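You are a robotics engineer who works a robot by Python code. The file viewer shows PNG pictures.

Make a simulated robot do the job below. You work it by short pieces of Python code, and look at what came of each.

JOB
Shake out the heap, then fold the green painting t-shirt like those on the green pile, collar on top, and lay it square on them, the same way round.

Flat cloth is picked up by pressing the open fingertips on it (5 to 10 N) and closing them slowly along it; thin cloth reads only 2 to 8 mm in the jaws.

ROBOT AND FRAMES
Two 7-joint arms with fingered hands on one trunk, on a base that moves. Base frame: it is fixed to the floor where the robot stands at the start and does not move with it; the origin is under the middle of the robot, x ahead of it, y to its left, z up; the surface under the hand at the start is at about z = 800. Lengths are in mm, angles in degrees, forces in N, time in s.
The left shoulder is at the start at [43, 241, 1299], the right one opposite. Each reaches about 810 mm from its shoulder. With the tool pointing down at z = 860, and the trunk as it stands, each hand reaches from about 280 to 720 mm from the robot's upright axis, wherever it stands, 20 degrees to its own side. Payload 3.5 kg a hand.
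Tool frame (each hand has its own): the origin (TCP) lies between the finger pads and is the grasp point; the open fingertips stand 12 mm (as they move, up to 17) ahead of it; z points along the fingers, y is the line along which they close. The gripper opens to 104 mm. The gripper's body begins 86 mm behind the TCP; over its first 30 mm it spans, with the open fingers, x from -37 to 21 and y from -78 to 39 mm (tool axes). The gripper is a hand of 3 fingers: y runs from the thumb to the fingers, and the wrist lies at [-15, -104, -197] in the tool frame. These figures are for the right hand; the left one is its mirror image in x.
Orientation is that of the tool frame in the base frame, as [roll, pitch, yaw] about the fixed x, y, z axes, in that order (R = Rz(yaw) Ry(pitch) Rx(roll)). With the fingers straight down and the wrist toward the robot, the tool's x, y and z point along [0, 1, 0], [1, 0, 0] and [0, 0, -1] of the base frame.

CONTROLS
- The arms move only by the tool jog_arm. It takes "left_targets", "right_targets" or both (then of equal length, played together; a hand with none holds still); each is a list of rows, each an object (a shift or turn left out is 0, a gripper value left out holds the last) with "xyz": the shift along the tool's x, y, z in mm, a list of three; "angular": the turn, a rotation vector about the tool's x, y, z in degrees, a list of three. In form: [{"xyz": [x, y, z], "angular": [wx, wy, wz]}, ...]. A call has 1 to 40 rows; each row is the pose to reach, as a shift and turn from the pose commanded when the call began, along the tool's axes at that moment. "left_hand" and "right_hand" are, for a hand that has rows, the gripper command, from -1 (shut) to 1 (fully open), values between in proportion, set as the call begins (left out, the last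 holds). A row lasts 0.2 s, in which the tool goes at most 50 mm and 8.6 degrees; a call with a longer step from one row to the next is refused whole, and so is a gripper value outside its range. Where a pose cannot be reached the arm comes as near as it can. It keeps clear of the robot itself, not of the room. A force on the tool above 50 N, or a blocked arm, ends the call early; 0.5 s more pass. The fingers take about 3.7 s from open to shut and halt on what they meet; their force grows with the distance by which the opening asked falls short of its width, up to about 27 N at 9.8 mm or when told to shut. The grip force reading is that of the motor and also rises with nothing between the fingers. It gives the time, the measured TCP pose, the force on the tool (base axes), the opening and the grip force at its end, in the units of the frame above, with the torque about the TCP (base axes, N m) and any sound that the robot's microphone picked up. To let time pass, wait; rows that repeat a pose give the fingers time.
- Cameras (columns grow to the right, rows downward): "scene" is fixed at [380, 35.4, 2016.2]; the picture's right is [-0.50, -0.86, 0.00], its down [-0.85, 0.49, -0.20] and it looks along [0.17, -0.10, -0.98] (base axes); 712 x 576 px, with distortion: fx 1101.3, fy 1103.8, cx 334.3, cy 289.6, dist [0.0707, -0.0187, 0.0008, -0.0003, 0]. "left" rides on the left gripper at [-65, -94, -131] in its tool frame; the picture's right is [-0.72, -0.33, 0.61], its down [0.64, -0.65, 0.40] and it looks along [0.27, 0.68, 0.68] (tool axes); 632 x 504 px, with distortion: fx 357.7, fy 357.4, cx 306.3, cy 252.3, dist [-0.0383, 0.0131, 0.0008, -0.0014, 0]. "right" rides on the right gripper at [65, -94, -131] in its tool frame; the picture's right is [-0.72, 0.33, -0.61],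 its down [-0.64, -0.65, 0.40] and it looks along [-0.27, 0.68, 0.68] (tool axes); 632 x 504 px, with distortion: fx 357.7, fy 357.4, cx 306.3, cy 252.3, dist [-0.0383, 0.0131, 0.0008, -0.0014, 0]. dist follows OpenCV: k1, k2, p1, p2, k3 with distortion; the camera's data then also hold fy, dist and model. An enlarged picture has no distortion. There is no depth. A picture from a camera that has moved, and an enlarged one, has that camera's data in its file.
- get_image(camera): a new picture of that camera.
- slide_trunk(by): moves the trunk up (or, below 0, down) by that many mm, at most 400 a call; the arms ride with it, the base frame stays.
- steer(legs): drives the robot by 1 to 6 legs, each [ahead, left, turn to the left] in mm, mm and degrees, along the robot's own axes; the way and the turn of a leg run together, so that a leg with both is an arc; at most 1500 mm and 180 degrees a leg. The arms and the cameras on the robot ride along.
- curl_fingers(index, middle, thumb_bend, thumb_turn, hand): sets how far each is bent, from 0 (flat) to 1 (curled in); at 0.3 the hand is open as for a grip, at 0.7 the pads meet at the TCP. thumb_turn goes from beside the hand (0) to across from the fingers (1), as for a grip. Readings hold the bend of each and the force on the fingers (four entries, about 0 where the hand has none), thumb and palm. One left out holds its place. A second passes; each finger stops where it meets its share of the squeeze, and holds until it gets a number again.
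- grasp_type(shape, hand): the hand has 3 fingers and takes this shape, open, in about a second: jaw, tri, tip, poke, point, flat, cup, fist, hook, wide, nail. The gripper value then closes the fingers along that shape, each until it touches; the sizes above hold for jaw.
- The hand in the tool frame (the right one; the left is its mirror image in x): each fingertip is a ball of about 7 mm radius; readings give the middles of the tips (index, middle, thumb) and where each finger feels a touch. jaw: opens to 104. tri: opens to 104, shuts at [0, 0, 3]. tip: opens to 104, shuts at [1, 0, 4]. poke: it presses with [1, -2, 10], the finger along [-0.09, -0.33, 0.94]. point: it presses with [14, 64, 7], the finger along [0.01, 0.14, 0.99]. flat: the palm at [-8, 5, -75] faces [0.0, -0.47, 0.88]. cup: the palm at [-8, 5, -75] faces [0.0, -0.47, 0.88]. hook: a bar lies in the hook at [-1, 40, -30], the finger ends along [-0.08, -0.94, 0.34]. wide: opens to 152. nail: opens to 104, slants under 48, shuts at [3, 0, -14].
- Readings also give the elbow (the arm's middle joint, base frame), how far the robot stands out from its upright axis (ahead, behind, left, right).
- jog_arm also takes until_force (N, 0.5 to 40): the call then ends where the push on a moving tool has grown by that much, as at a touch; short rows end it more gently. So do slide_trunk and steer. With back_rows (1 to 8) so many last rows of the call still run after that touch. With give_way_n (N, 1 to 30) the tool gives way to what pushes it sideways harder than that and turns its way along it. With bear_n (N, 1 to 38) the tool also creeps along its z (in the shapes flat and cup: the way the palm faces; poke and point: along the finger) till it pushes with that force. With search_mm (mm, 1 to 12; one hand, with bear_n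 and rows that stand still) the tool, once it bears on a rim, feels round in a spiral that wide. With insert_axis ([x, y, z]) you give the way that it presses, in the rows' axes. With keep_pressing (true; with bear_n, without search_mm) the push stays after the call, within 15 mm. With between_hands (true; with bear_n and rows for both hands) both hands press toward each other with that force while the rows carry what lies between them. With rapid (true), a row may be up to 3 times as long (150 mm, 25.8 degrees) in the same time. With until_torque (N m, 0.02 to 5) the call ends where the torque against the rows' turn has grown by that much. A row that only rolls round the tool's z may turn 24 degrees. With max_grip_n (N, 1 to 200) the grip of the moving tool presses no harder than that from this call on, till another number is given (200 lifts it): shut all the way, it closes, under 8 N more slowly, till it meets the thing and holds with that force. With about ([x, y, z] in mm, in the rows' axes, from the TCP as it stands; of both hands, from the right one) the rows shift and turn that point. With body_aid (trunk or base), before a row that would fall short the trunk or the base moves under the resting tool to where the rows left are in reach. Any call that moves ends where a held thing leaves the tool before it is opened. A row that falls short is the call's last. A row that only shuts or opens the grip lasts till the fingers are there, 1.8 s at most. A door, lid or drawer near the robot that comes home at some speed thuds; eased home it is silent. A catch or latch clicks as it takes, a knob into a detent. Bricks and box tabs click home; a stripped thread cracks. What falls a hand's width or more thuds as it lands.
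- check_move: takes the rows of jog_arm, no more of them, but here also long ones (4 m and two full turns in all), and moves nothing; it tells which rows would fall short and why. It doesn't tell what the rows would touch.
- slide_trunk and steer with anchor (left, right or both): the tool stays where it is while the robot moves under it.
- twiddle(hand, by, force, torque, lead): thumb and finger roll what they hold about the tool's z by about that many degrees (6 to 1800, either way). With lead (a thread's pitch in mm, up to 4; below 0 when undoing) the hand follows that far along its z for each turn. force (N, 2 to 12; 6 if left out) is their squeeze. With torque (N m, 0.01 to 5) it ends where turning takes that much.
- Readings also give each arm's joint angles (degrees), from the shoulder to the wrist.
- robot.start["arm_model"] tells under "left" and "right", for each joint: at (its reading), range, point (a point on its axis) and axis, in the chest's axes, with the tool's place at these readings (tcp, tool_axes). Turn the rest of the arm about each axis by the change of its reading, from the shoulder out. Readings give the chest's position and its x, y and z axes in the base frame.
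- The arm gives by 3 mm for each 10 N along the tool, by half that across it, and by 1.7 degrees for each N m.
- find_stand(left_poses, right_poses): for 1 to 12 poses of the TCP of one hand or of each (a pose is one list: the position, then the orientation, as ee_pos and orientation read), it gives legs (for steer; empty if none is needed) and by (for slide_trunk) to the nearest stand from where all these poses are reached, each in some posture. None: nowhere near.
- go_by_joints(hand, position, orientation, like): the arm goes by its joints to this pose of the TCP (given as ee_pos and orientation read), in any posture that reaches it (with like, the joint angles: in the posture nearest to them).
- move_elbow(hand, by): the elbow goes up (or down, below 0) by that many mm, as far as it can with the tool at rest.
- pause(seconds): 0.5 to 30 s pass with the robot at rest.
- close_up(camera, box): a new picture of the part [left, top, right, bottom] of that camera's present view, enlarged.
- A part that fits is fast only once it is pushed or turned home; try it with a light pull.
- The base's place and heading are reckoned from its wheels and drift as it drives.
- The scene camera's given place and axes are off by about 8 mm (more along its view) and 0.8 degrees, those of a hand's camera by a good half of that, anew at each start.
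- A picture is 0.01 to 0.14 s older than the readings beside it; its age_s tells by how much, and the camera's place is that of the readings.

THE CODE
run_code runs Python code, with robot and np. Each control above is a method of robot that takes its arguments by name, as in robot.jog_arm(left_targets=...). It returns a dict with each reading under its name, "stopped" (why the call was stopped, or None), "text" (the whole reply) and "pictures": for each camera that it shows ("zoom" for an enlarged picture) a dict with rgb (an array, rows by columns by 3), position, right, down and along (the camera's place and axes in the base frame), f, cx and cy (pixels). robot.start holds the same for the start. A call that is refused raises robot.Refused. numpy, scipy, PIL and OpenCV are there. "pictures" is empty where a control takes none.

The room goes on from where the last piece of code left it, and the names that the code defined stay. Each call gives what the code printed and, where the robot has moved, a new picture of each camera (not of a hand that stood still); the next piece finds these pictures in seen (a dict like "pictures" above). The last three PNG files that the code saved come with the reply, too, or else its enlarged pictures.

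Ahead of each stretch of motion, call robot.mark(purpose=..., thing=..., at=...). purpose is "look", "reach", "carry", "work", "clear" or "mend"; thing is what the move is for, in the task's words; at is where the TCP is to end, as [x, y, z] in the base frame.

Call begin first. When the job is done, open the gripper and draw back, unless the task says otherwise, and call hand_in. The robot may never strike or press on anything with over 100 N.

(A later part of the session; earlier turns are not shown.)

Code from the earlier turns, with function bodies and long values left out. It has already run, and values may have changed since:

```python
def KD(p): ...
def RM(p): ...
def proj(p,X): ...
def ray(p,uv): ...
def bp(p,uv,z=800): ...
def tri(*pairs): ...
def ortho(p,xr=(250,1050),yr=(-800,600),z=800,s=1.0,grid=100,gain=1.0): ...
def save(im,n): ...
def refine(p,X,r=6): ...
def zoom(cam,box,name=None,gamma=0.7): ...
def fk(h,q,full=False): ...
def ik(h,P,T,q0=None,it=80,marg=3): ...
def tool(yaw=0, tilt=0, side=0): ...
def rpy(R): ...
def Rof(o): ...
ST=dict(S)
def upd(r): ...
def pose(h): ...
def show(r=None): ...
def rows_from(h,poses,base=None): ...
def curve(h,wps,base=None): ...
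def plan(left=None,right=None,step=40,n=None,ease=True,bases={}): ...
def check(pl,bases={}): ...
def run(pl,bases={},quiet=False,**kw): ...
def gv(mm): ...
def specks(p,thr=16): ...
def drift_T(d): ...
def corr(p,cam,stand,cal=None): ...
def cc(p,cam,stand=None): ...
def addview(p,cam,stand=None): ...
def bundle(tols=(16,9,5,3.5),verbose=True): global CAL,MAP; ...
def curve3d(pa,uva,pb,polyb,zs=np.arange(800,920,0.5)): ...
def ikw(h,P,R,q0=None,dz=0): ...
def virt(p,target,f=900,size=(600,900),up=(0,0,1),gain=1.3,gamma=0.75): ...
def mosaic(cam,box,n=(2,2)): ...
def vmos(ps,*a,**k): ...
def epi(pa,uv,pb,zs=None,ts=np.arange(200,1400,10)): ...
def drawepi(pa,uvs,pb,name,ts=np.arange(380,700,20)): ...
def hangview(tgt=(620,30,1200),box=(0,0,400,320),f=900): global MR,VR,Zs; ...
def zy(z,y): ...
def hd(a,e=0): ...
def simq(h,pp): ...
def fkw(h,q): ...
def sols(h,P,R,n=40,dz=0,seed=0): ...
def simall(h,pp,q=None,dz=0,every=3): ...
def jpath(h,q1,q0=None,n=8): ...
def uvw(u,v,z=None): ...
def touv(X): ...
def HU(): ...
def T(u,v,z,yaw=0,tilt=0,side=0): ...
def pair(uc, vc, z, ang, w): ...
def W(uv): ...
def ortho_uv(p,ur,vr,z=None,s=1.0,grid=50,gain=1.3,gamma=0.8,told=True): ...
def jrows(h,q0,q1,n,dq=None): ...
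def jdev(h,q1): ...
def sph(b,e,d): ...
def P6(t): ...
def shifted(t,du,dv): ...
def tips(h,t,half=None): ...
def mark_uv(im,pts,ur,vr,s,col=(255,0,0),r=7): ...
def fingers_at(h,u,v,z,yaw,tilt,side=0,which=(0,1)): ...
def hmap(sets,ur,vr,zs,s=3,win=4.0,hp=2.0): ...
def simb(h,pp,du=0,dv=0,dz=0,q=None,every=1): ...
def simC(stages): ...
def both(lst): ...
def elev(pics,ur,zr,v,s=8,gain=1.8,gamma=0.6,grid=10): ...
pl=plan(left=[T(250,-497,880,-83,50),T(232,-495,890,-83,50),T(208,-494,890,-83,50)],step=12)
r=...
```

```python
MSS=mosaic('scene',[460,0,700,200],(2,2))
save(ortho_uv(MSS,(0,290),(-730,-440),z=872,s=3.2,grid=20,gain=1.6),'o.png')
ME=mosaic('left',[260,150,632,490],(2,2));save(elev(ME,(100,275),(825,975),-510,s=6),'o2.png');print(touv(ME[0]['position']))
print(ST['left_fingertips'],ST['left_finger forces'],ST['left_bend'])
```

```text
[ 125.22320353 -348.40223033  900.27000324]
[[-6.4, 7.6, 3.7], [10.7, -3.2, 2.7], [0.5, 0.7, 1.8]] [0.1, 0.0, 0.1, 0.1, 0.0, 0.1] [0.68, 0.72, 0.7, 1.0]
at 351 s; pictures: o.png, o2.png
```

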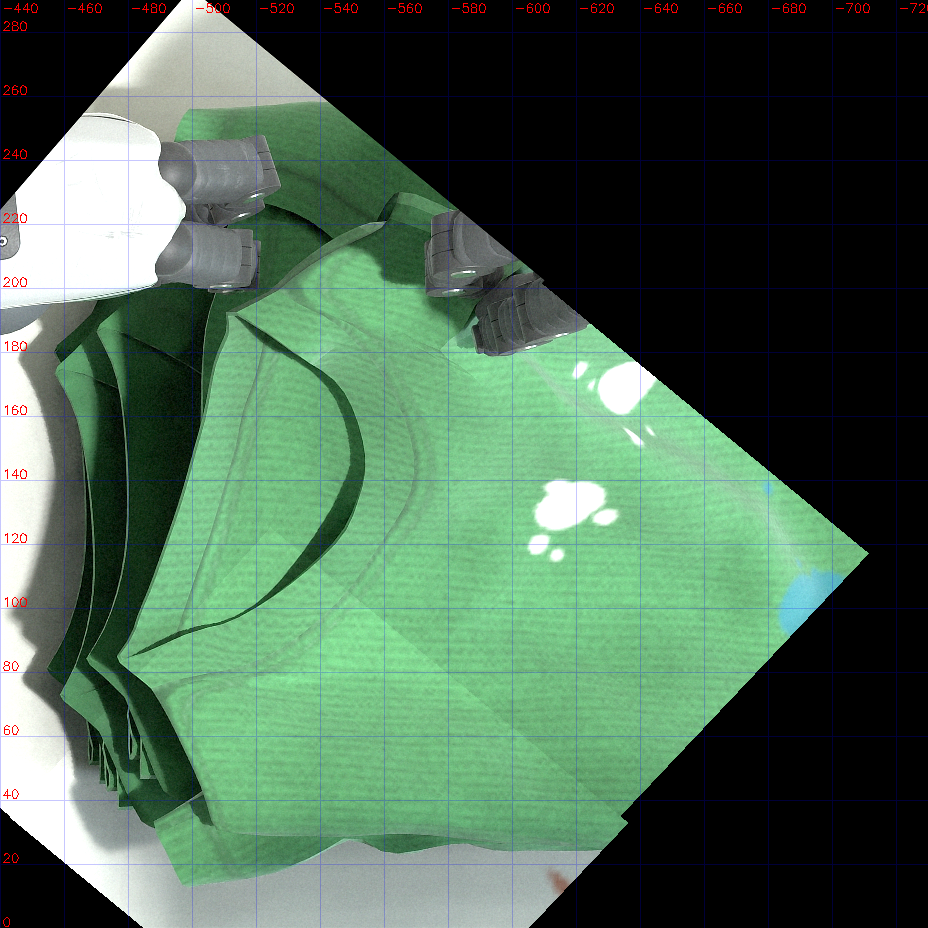

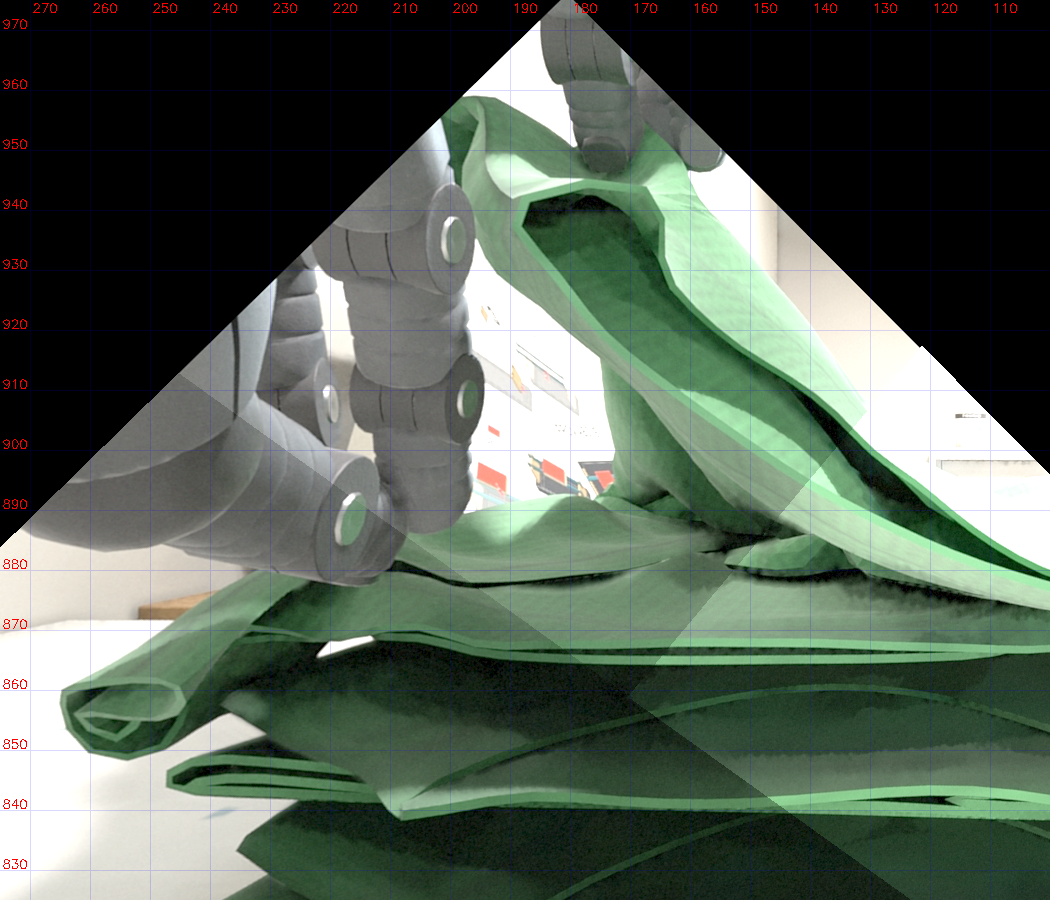

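```python
pl=plan(left=[T(225,-472,900,-84,50),T(250,-458,880,-84,50),T(249,-470,863,-84,50),T(248,-508,862,-84,50)],step=22)
r=check(pl)
if 'every row' in r['text']:
    r=run(pl,left_hand=gv(46))
    print(touv(tips('left',pose('left'))).round(1))
    ZE=cc(zoom('left',[240,230,440,390],'l.png'),'left')
```

```text
every row is in reach
left fingertips at the last pose, as now bent (base frame): [[761.0, -375.0, 864.0], [778.0, -366.0, 861.0], [765.0, -365.0, 859.0]]
left at [ 765.5 -366.4  861.6] err [ 0.1 -0.1 -0.4] rot err 0.2 F [1.6, 1.2, -0.2] open 45.5 grip 0.1 q [44.0, 28.3, -40.1, 49.3, 136.2, -75.8, -106.6]
t 352.6 stopped None []
[[ 245.1 -530.7  882.5]
 [ 261.3 -529.9  882.8]
 [ 246.2 -490.8  836. ]]
at 353 s; pictures: scene, left, l.png
```

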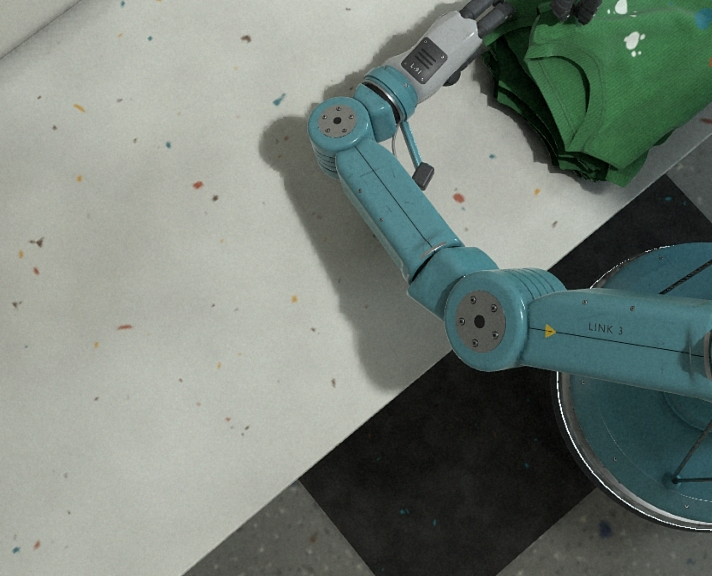

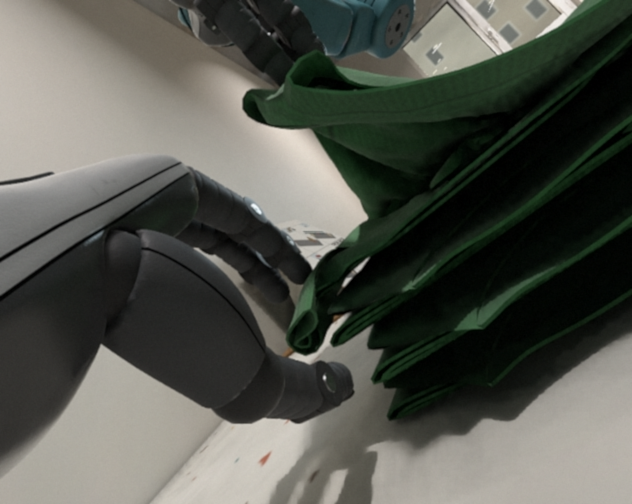

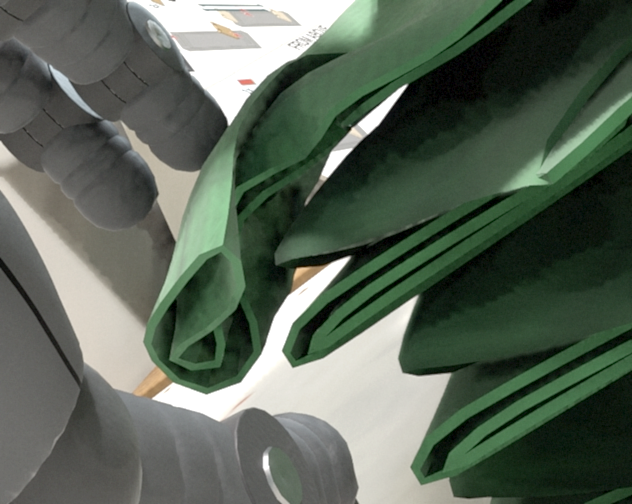

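```python
r=upd(robot.jog_arm(left_targets=[{}]*11,left_hand=-1));print(ST['left_opening'],ST['left_finger_force'],ST['left_fingertips'])
pl=plan(left=[T(247,-506,880,-84,50),T(234,-504,892,-84,50)],step=12)
r=check(pl)
if 'every row' in r['text']:
    r=run(pl)
    ZE=cc(zoom('left',[220,170,500,393],'l.png'),'left');ZS=cc(zoom('scene',[455,0,605,121],'s.png'),'scene')
```

```text
0.0 12.3 [[-5.0, 5.8, 3.8], [11.1, -3.0, 3.6], [-0.1, -7.9, 1.8]]
every row is in reach
left fingertips at the last pose, as now bent (base frame): [[748.0, -373.0, 894.0], [761.0, -362.0, 888.0], [750.0, -362.0, 885.0]]
left at [ 750.5 -365.2  891.3] err [-0.3  0.  -0.7] rot err 0.3 F [2.1, 0.6, 0.1] open 0.0 grip 12.5 q [41.0, 34.9, -40.7, 63.1, 138.6, -70.2, -101.2]
t 358.5 stopped None []
at 358 s; pictures: scene, left, l.png, s.png
```

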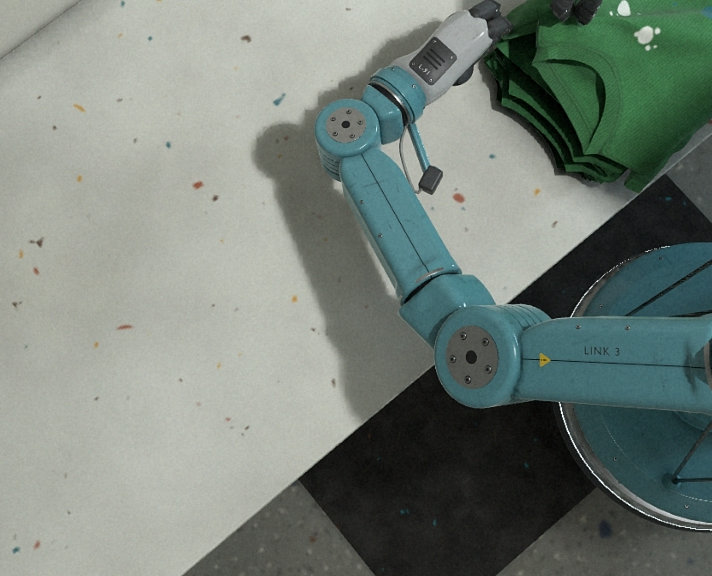

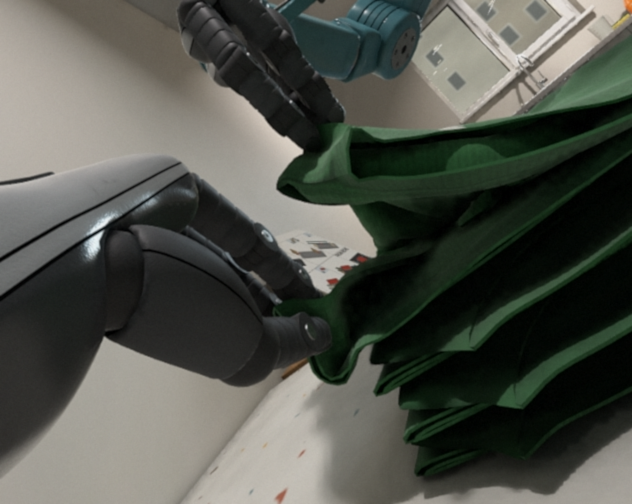

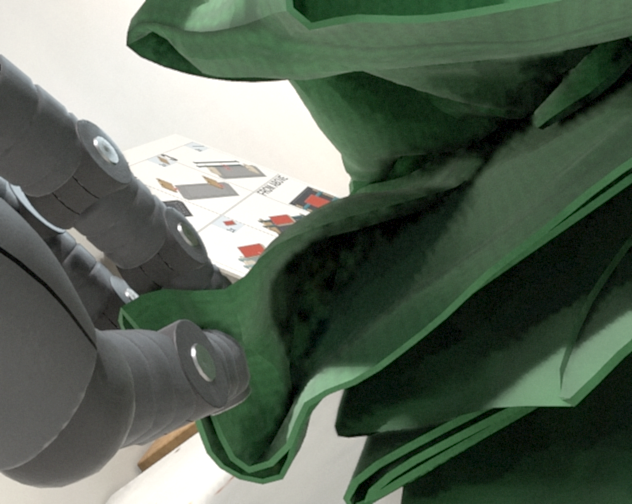

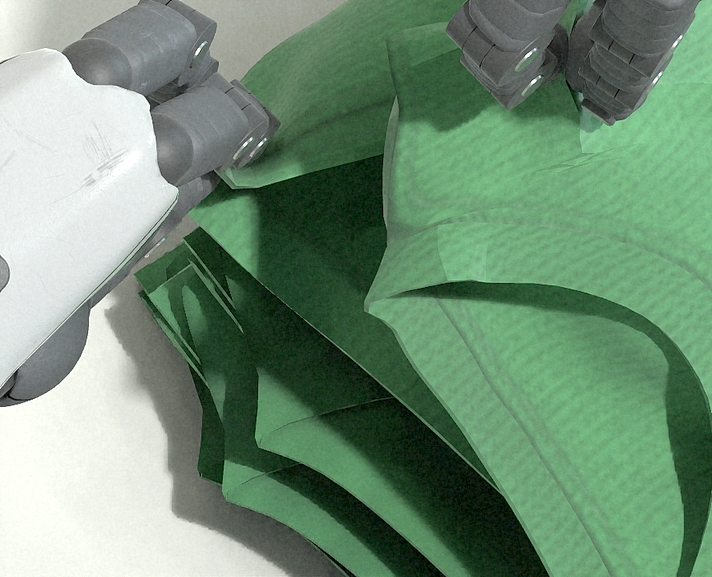

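```python
MSS=mosaic('scene',[460,0,712,210],(2,2))
save(ortho_uv(MSS,(-20,290),(-730,-440),z=872,s=3.0,grid=20,gain=1.6),'o.png')
ME=mosaic('left',[260,100,632,490],(2,2));save(elev(ME,(100,275),(825,975),-505,s=6),'o2.png')
pr=robot.get_image(camera='right')['pictures']['right'];save(pr['rgb'],'r.png')
print(ST['right_ft_force'],ST['left_ft_force'])
```

```text
[-0.2, -0.2, -0.1] [2.1, 0.6, 0.1]
at 358 s; pictures: o.png, o2.png, r.png
```

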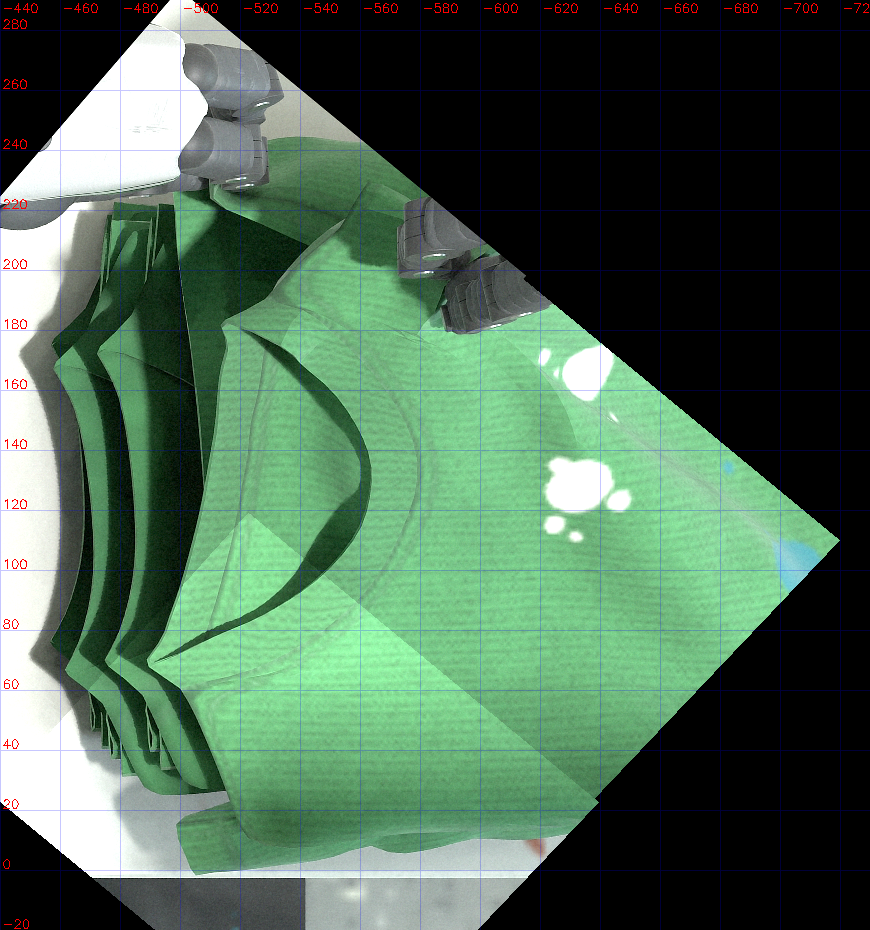

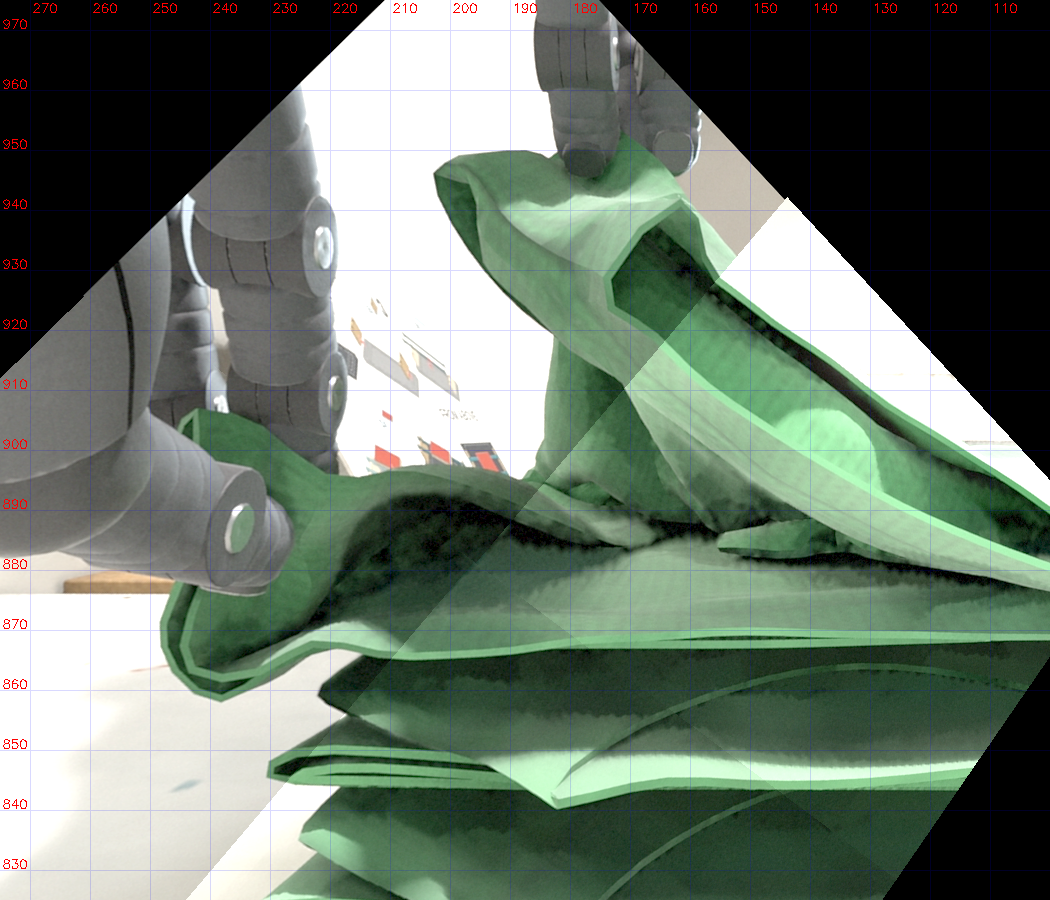

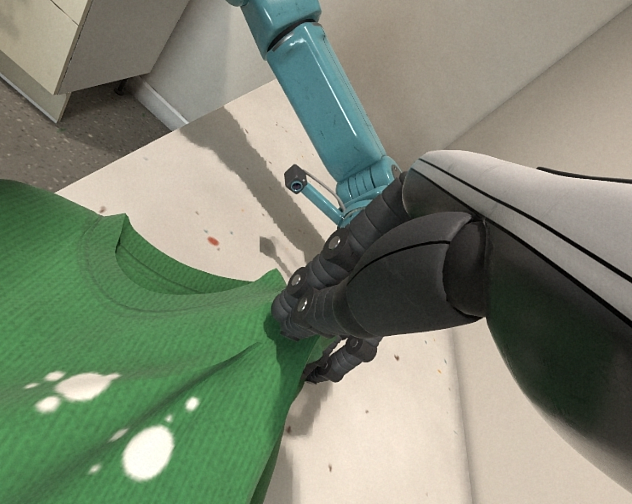

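```python
pl=plan(left=[T(212,-501,894,-84,50),T(188,-498,891,-84,50)],step=10)
r=check(pl)
if 'every row' in r['text']:
    r=run(pl)
    MSS=mosaic('scene',[460,0,712,210],(2,2))
    save(ortho_uv(MSS,(-20,290),(-730,-440),z=872,s=3.0,grid=20,gain=1.6),'o.png')
    ME=mosaic('left',[200,100,632,490],(2,2));save(elev(ME,(100,275),(825,975),-505,s=6),'o2.png')
```

```text
every row is in reach
left fingertips at the last pose, as now bent (base frame): [[702.0, -376.0, 894.0], [715.0, -365.0, 887.0], [704.0, -365.0, 884.0]]
left at [ 704.6 -368.4  891.3] err [0.  0.2 0.3] rot err 0.5 F [2.2, 0.9, 0.0] open 0.0 grip 12.6 q [32.5, 41.6, -39.3, 76.5, 141.0, -65.6, -101.6]
t 359.9 stopped None []
at 360 s; pictures: scene, left, o.png, o2.png
```

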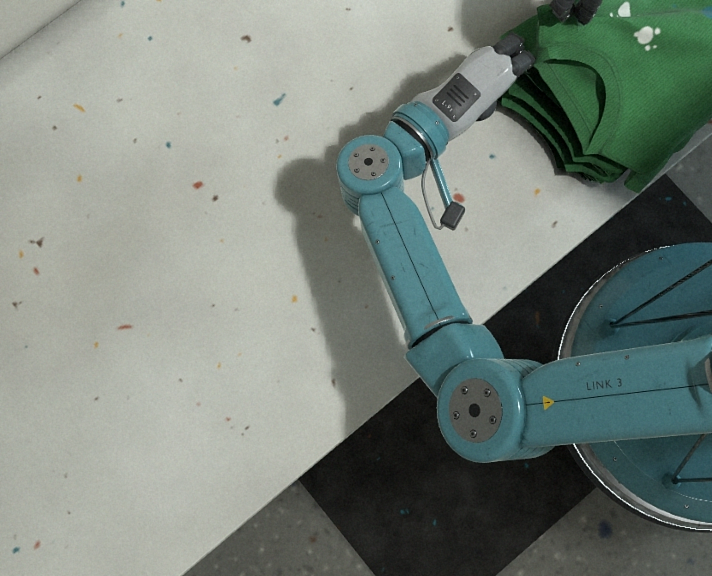

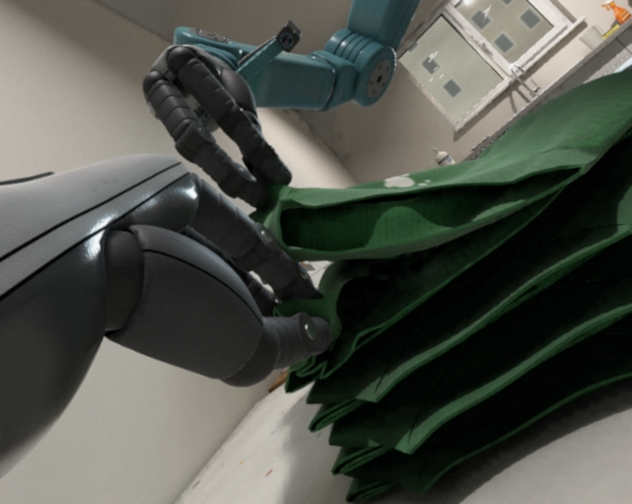

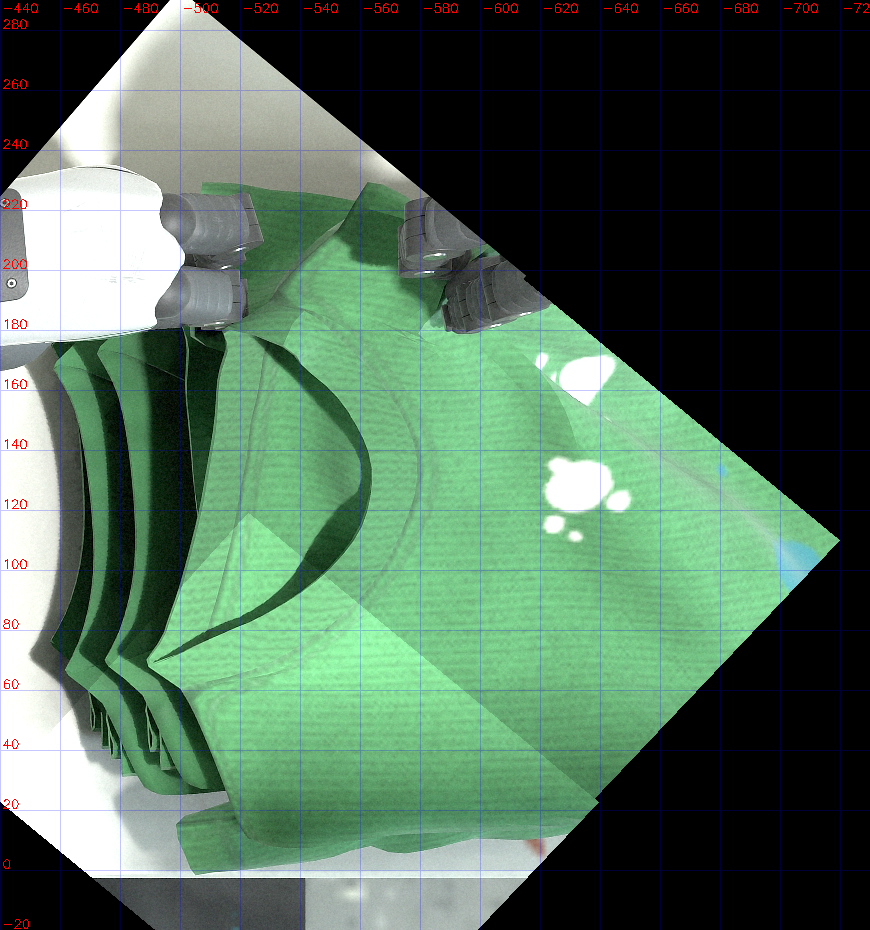

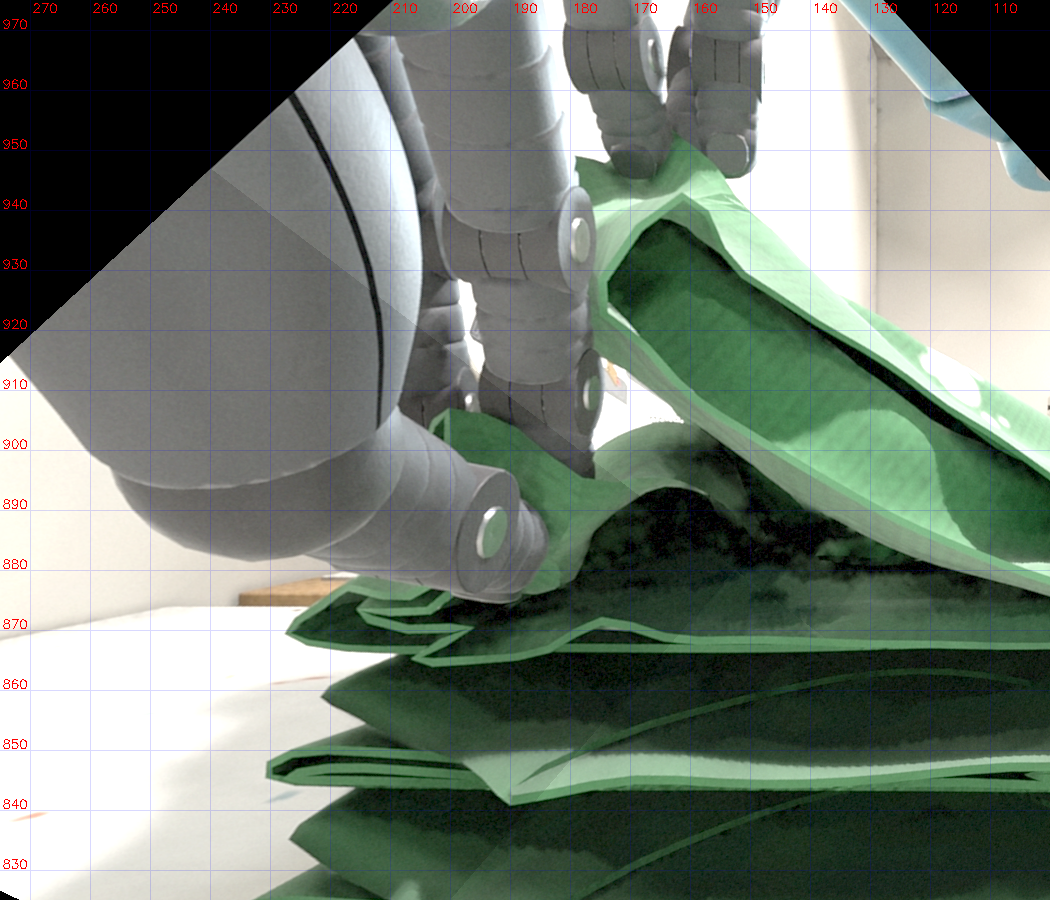

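```python
r=run(plan(left=[T(180,-497,893,-84,50)],n=2))
r=upd(robot.jog_arm(left_targets=[{}]*5,left_hand=gv(16)))
pl=plan(left=[T(178,-474,897,-84,50),T(170,-440,902,-86,46)],step=14)
r=check(pl)
if 'every row' in r['text']:
    r=run(pl)
    MSS=mosaic('scene',[460,0,712,210],(2,2))
    save(ortho_uv(MSS,(-20,290),(-730,-440),z=872,s=3.0,grid=20,gain=1.6),'o.png')
    ME=mosaic('left',[200,50,632,490],(2,2));save(elev(ME,(0,275),(825,975),-505,s=5),'o2.png')
```

```text
left at [ 697.1 -369.   893.3] err [0.6 0.2 0.3] rot err 0.3 F [2.0, 0.5, -0.6] open 0.0 grip 11.8 q [30.8, 43.2, -38.7, 79.6, 141.0, -63.9, -100.6]
t 361.0 stopped None []
every row is in reach
left fingertips at the last pose, as now bent (base frame): [[673.0, -330.0, 910.0], [689.0, -325.0, 910.0], [672.0, -307.0, 888.0]]
left at [ 675.  -315.6  901.6] err [-0.3 -0.2 -0.4] rot err 0.3 F [2.1, -0.1, 0.1] open 17.8 grip 0.1 q [30.5, 49.3, -36.0, 78.8, 141.3, -71.1, -99.8]
t 364.7 stopped None []
at 365 s; pictures: scene, left, o.png, o2.png
```

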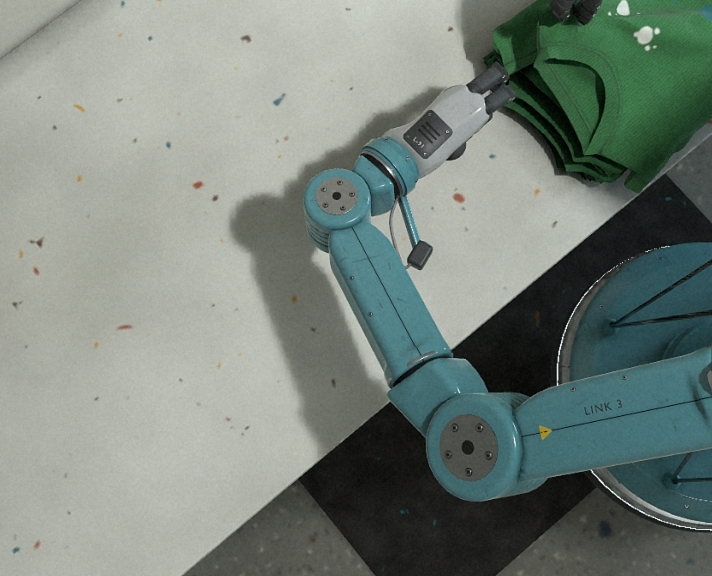

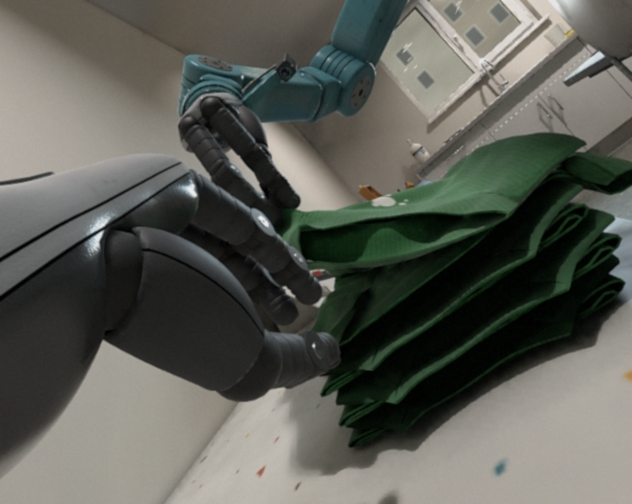

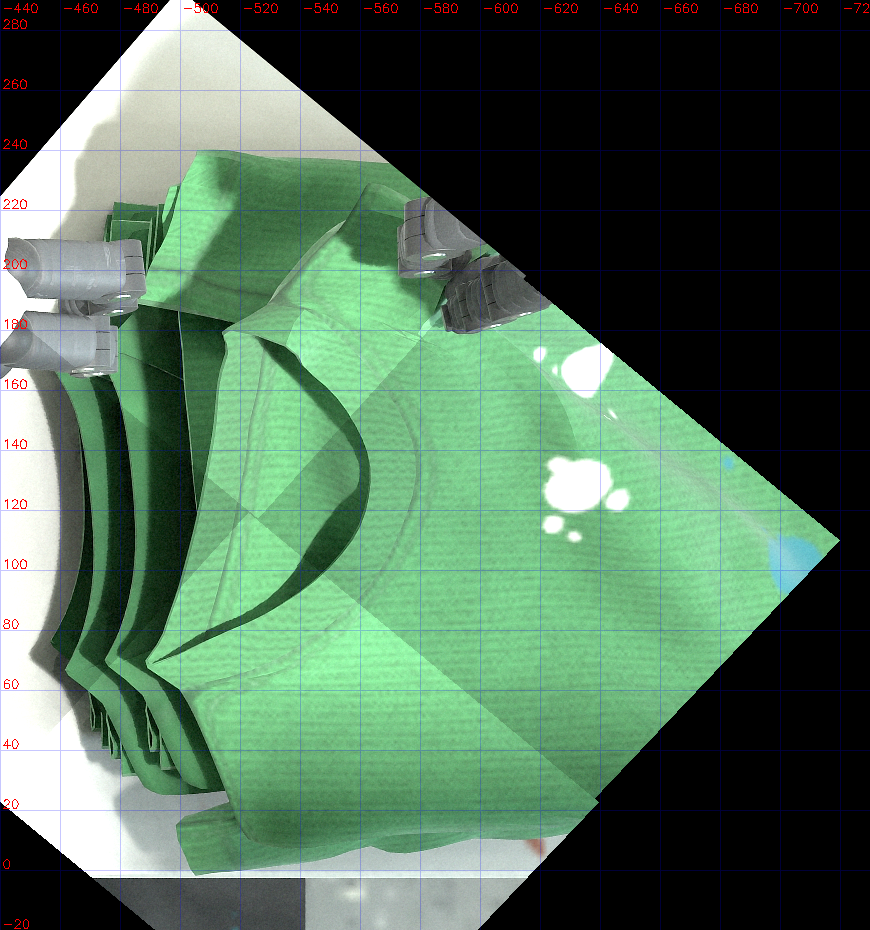

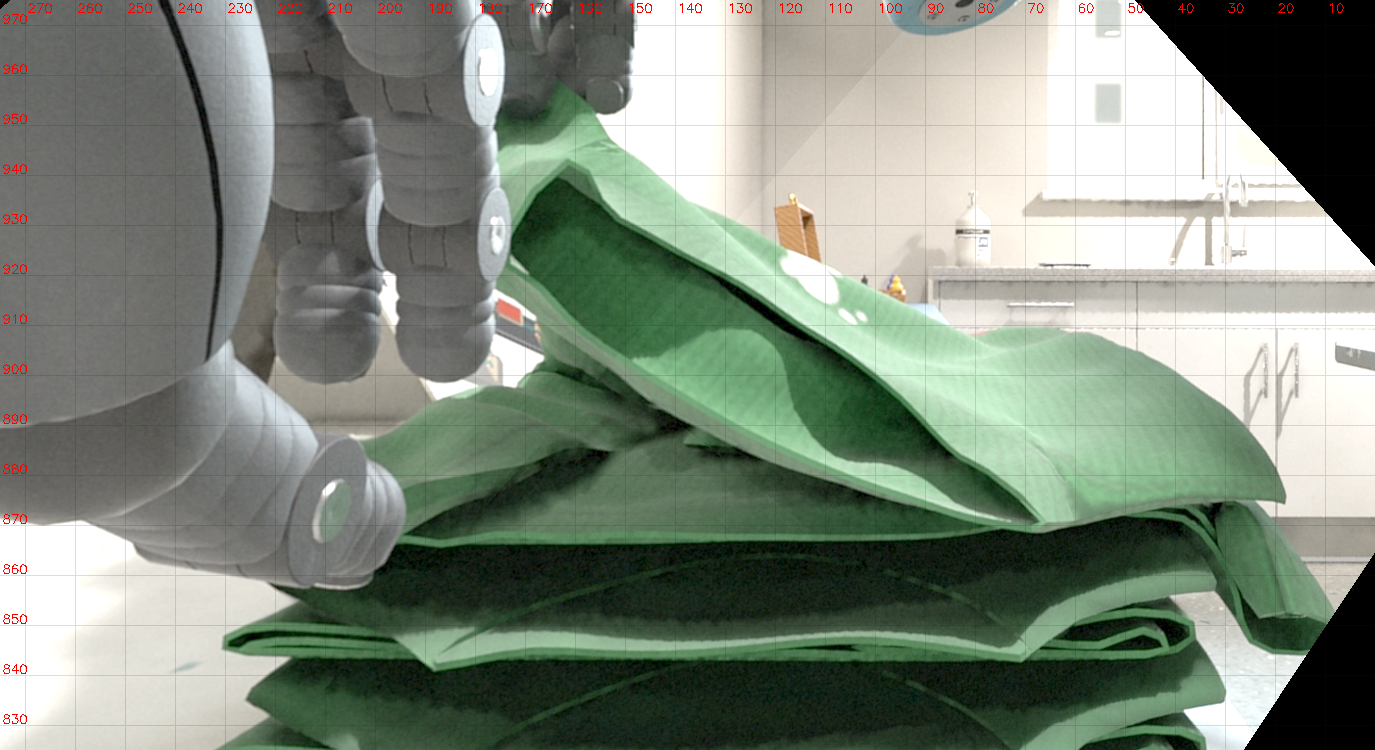

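```python
ZE=cc(zoom('left',[270,255,390,400],'l.png'),'left');ZS=cc(zoom('scene',[475,5,565,95],'s.png'),'scene');print(touv(ZE['position']))
ur,vr=(160,250),(-570,-480)
Z,Cf=hmap([ZE,ZS],ur,vr,np.arange(855,910,0.5),win=3)
print('     ',*['%4d'%v for v in range(-485,-565,-8)])
for u in range(240,165,-8):
    print('%4d '%u,*[('%4.0f'%Z[int((ur[1]-u)*3),int((vr[1]-v)*3)] if Cf[int((ur[1]-u)*3),int((vr[1]-v)*3)]>0.35 else '   .') for v in range(-485,-565,-8)])
```

```text
[  94.45498607 -290.34677974  922.82178317]
      -485 -493 -501 -509 -517 -525 -533 -541 -549 -557
 240     .    .    .    .    .    .    .    .    .    .
 232     .    .    .    .    .    .    .    .    .    .
 224     .    .    .    .    .    .    .    .    .  874
 216     .    .    .    .    .    .    .    .    .    .
 208     .    .    .    .    .    .    .    .    .    .
 200     .    .    .    .  880  868    .  889    .  873
 192     .    .    .    .    .    .  864    .  873    .
 184   892  858    .    .    .    .    .    .    .    .
 176   872    .    .    .    .  878    .    .    .    .
 168     .  857    .    .  864    .  872    .    .    .
at 365 s; pictures: l.png, s.png
```

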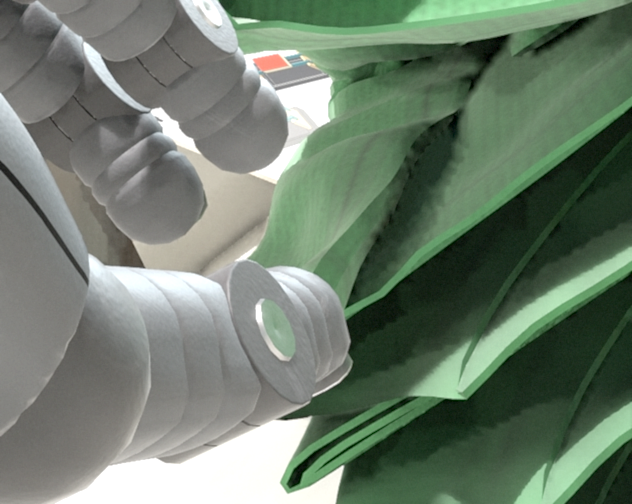

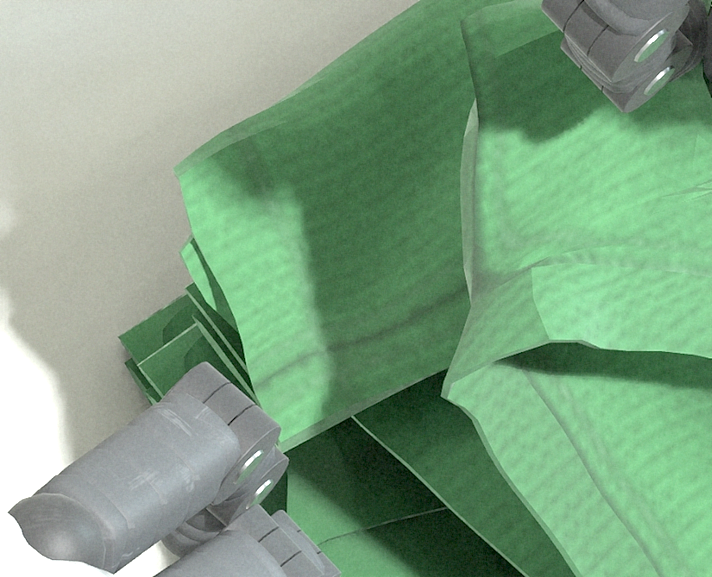

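```python
def thumb_at(h,u,v,z,yaw,tilt,half):
    R=tool(yaw+HU(),tilt);return (uvw(u,v,z)-R@np.array([0,-half,2.8]),R)
half=-np.array(ST['left_fingertips'])[2,1];print(half)
pl=plan(left=[thumb_at('left',192,-470,895,-85,50,half),thumb_at('left',197,-495,884,-85,50,half)],step=18)
r=check(pl)
if 'every row' in r['text']:
    r=run(pl)
    pl=plan(left=[thumb_at('left',197,-495,864,-85,50,half)],n=10,ease=False)
    r=run(pl,until_force=3)
    print(touv(tips('left',pose('left'))).round(1))
    ZE=cc(zoom('left',[240,260,440,420],'l.png'),'left');ZS=cc(zoom('scene',[475,5,565,95],'s.png'),'scene')
```

```text
16.4
every row is in reach
left fingertips at the last pose, as now bent (base frame): [[713.0, -385.0, 907.0], [729.0, -381.0, 907.0], [713.0, -364.0, 884.0]]
left at [ 715.6 -371.5  897.9] err [ 0.4  0.4 -0.5] rot err 0.3 F [1.4, 1.0, -0.1] open 17.8 grip 0.0 q [35.2, 40.1, -39.5, 74.8, 139.5, -66.9, -99.3]
t 366.6 stopped None []
left at [ 714.8 -371.3  885.5] err [-0.4  0.6  7.1] rot err 0.3 F [1.5, 0.5, 2.2] open 16.1 grip 0.1 q [34.7, 38.9, -39.3, 72.3, 139.0, -68.0, -101.0]
t 368.9 stopped stopped in row 9 (left hand): the force on the tool changed by as much as was asked; the commanded pose now lies on the row's line, as far along as the tool got []
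[[ 192.3 -516.3  894.8]
 [ 210.  -514.8  893.1]
 [ 196.7 -495.6  873.1]]
at 369 s; pictures: scene, left, l.png, s.png
```

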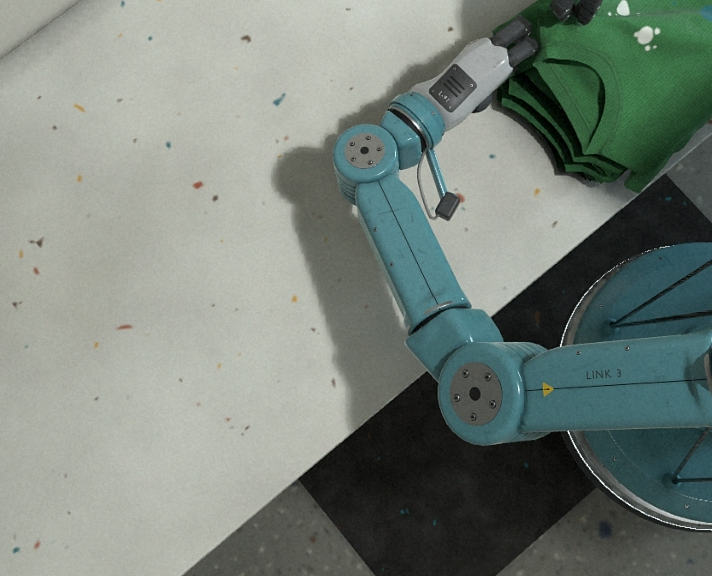

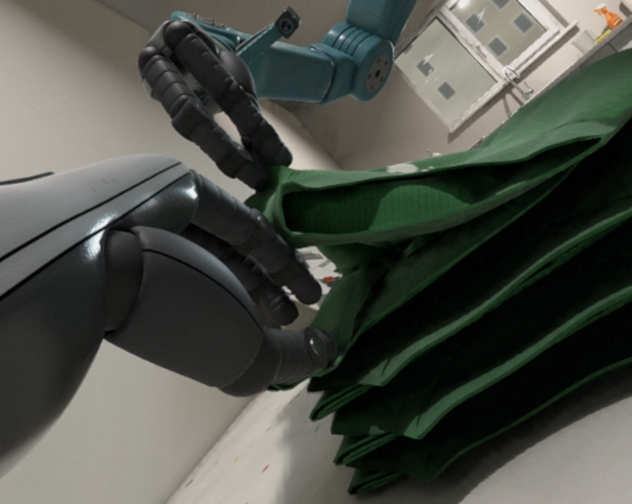

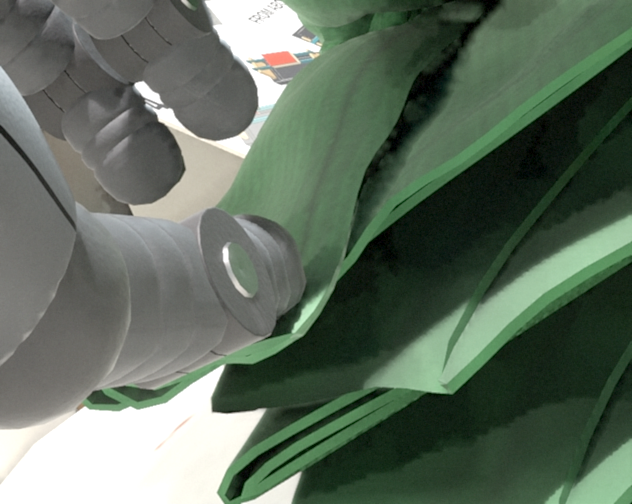

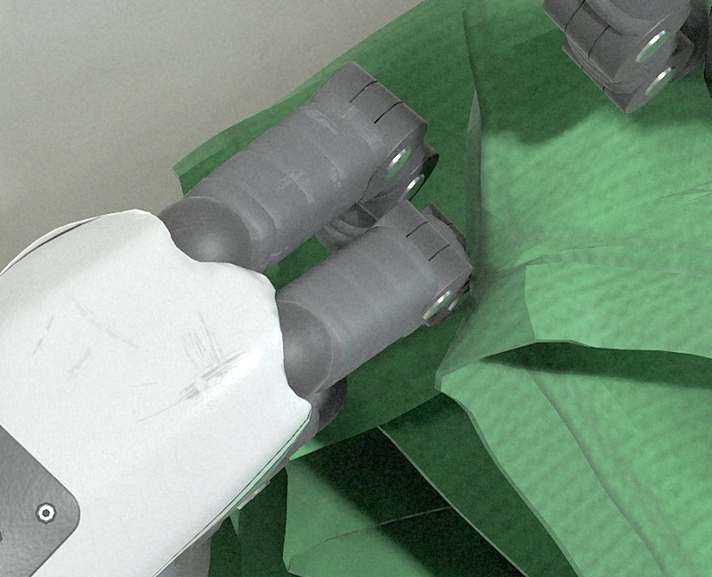

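```python
P,R=pose('left');a=touv(P);print(a)
pl=plan(left=[(uvw(a[0]-3,a[1]+0.5,a[2]+1.3),R),(uvw(a[0]-22,a[1]+3,a[2]+1.3),R)],step=6)
r=run(pl)
ZE=cc(zoom('left',[240,260,440,420],'l.png'),'left')
MSS=mosaic('scene',[460,0,712,210],(2,2))
save(ortho_uv(MSS,(-20,290),(-730,-440),z=872,s=3.0,grid=20,gain=1.6),'o.png')
```

```text
[ 197.46838815 -502.71544645  885.5       ]
left at [ 692.5 -372.9  886.7] err [-0.1 -0.1 -0.1] rot err 0.0 F [2.8, 0.7, 1.8] open 18.5 grip 0.6 q [30.1, 42.0, -37.7, 79.0, 139.4, -65.6, -100.7]
t 370.4 stopped None []
at 371 s; pictures: scene, left, l.png, o.png
```

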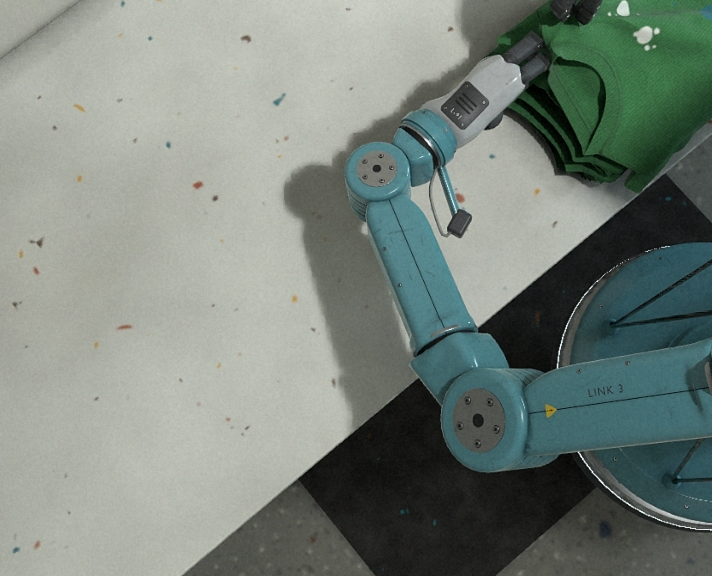

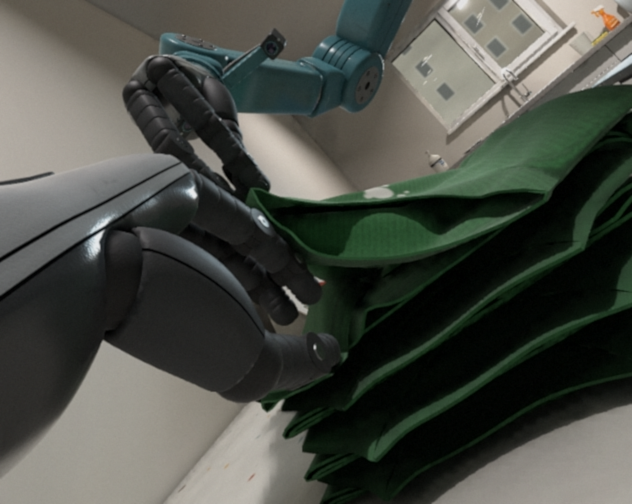

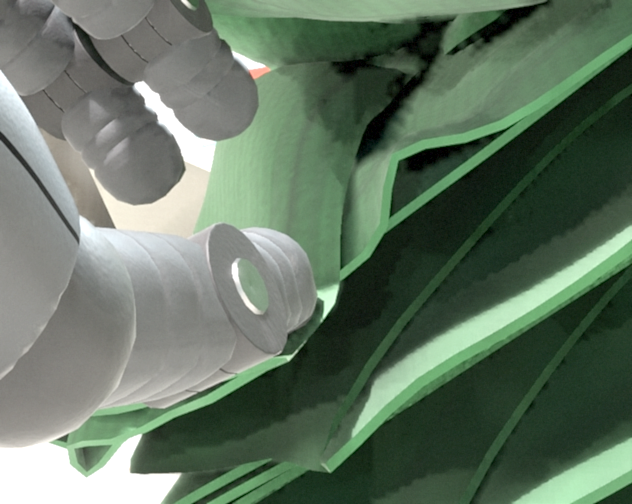

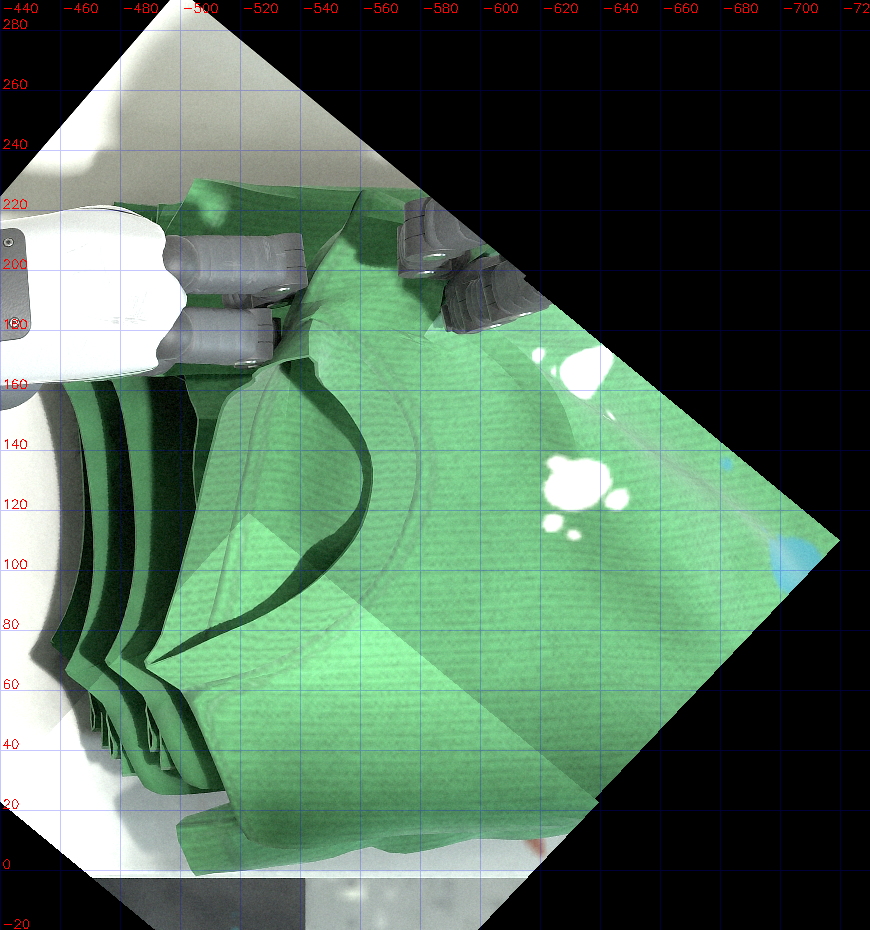

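```python
P,R=pose('left');a=touv(P)
r=run(plan(left=[(uvw(a[0]-17,a[1]+5,a[2]+0.6),R)],step=6))
pl=plan(left=[(uvw(a[0]-17,a[1]+8,a[2]+8),R),T(156,-470,902,-86,49),T(120,-435,900,-88,46)],step=16)
r=check(pl)
if 'every row' in r['text']:
    r=run(pl)
    MSS=mosaic('scene',[460,0,712,210],(2,2))
    save(ortho_uv(MSS,(-20,290),(-730,-440),z=872,s=3.0,grid=20,gain=1.6),'o.png')
    ME=mosaic('left',[200,50,632,490],(2,2));save(elev(ME,(-20,255),(825,975),-505,s=5),'o2.png')
```

```text
left at [ 674.8 -371.8  886.9] err [-0.  -0.4 -0.4] rot err 0.0 F [1.5, 0.7, -0.1] open 15.0 grip 0.0 q [26.6, 44.3, -36.3, 83.1, 140.0, -64.5, -100.9]
t 371.8 stopped stopped in row 4 (left hand): the held thing left the tool; the commanded pose is now the measured one []
every row is in reach
left fingertips at the last pose, as now bent (base frame): [[622.0, -335.0, 908.0], [639.0, -331.0, 908.0], [623.0, -313.0, 887.0]]
left at [ 625.3 -320.7  900.1] err [-0.  -0.2  0.1] rot err 0.4 F [1.9, 0.4, 0.1] open 15.7 grip 0.0 q [20.2, 54.7, -30.9, 89.0, 142.4, -69.5, -101.2]
t 373.7 stopped None []
at 374 s; pictures: scene, left, o.png, o2.png
```

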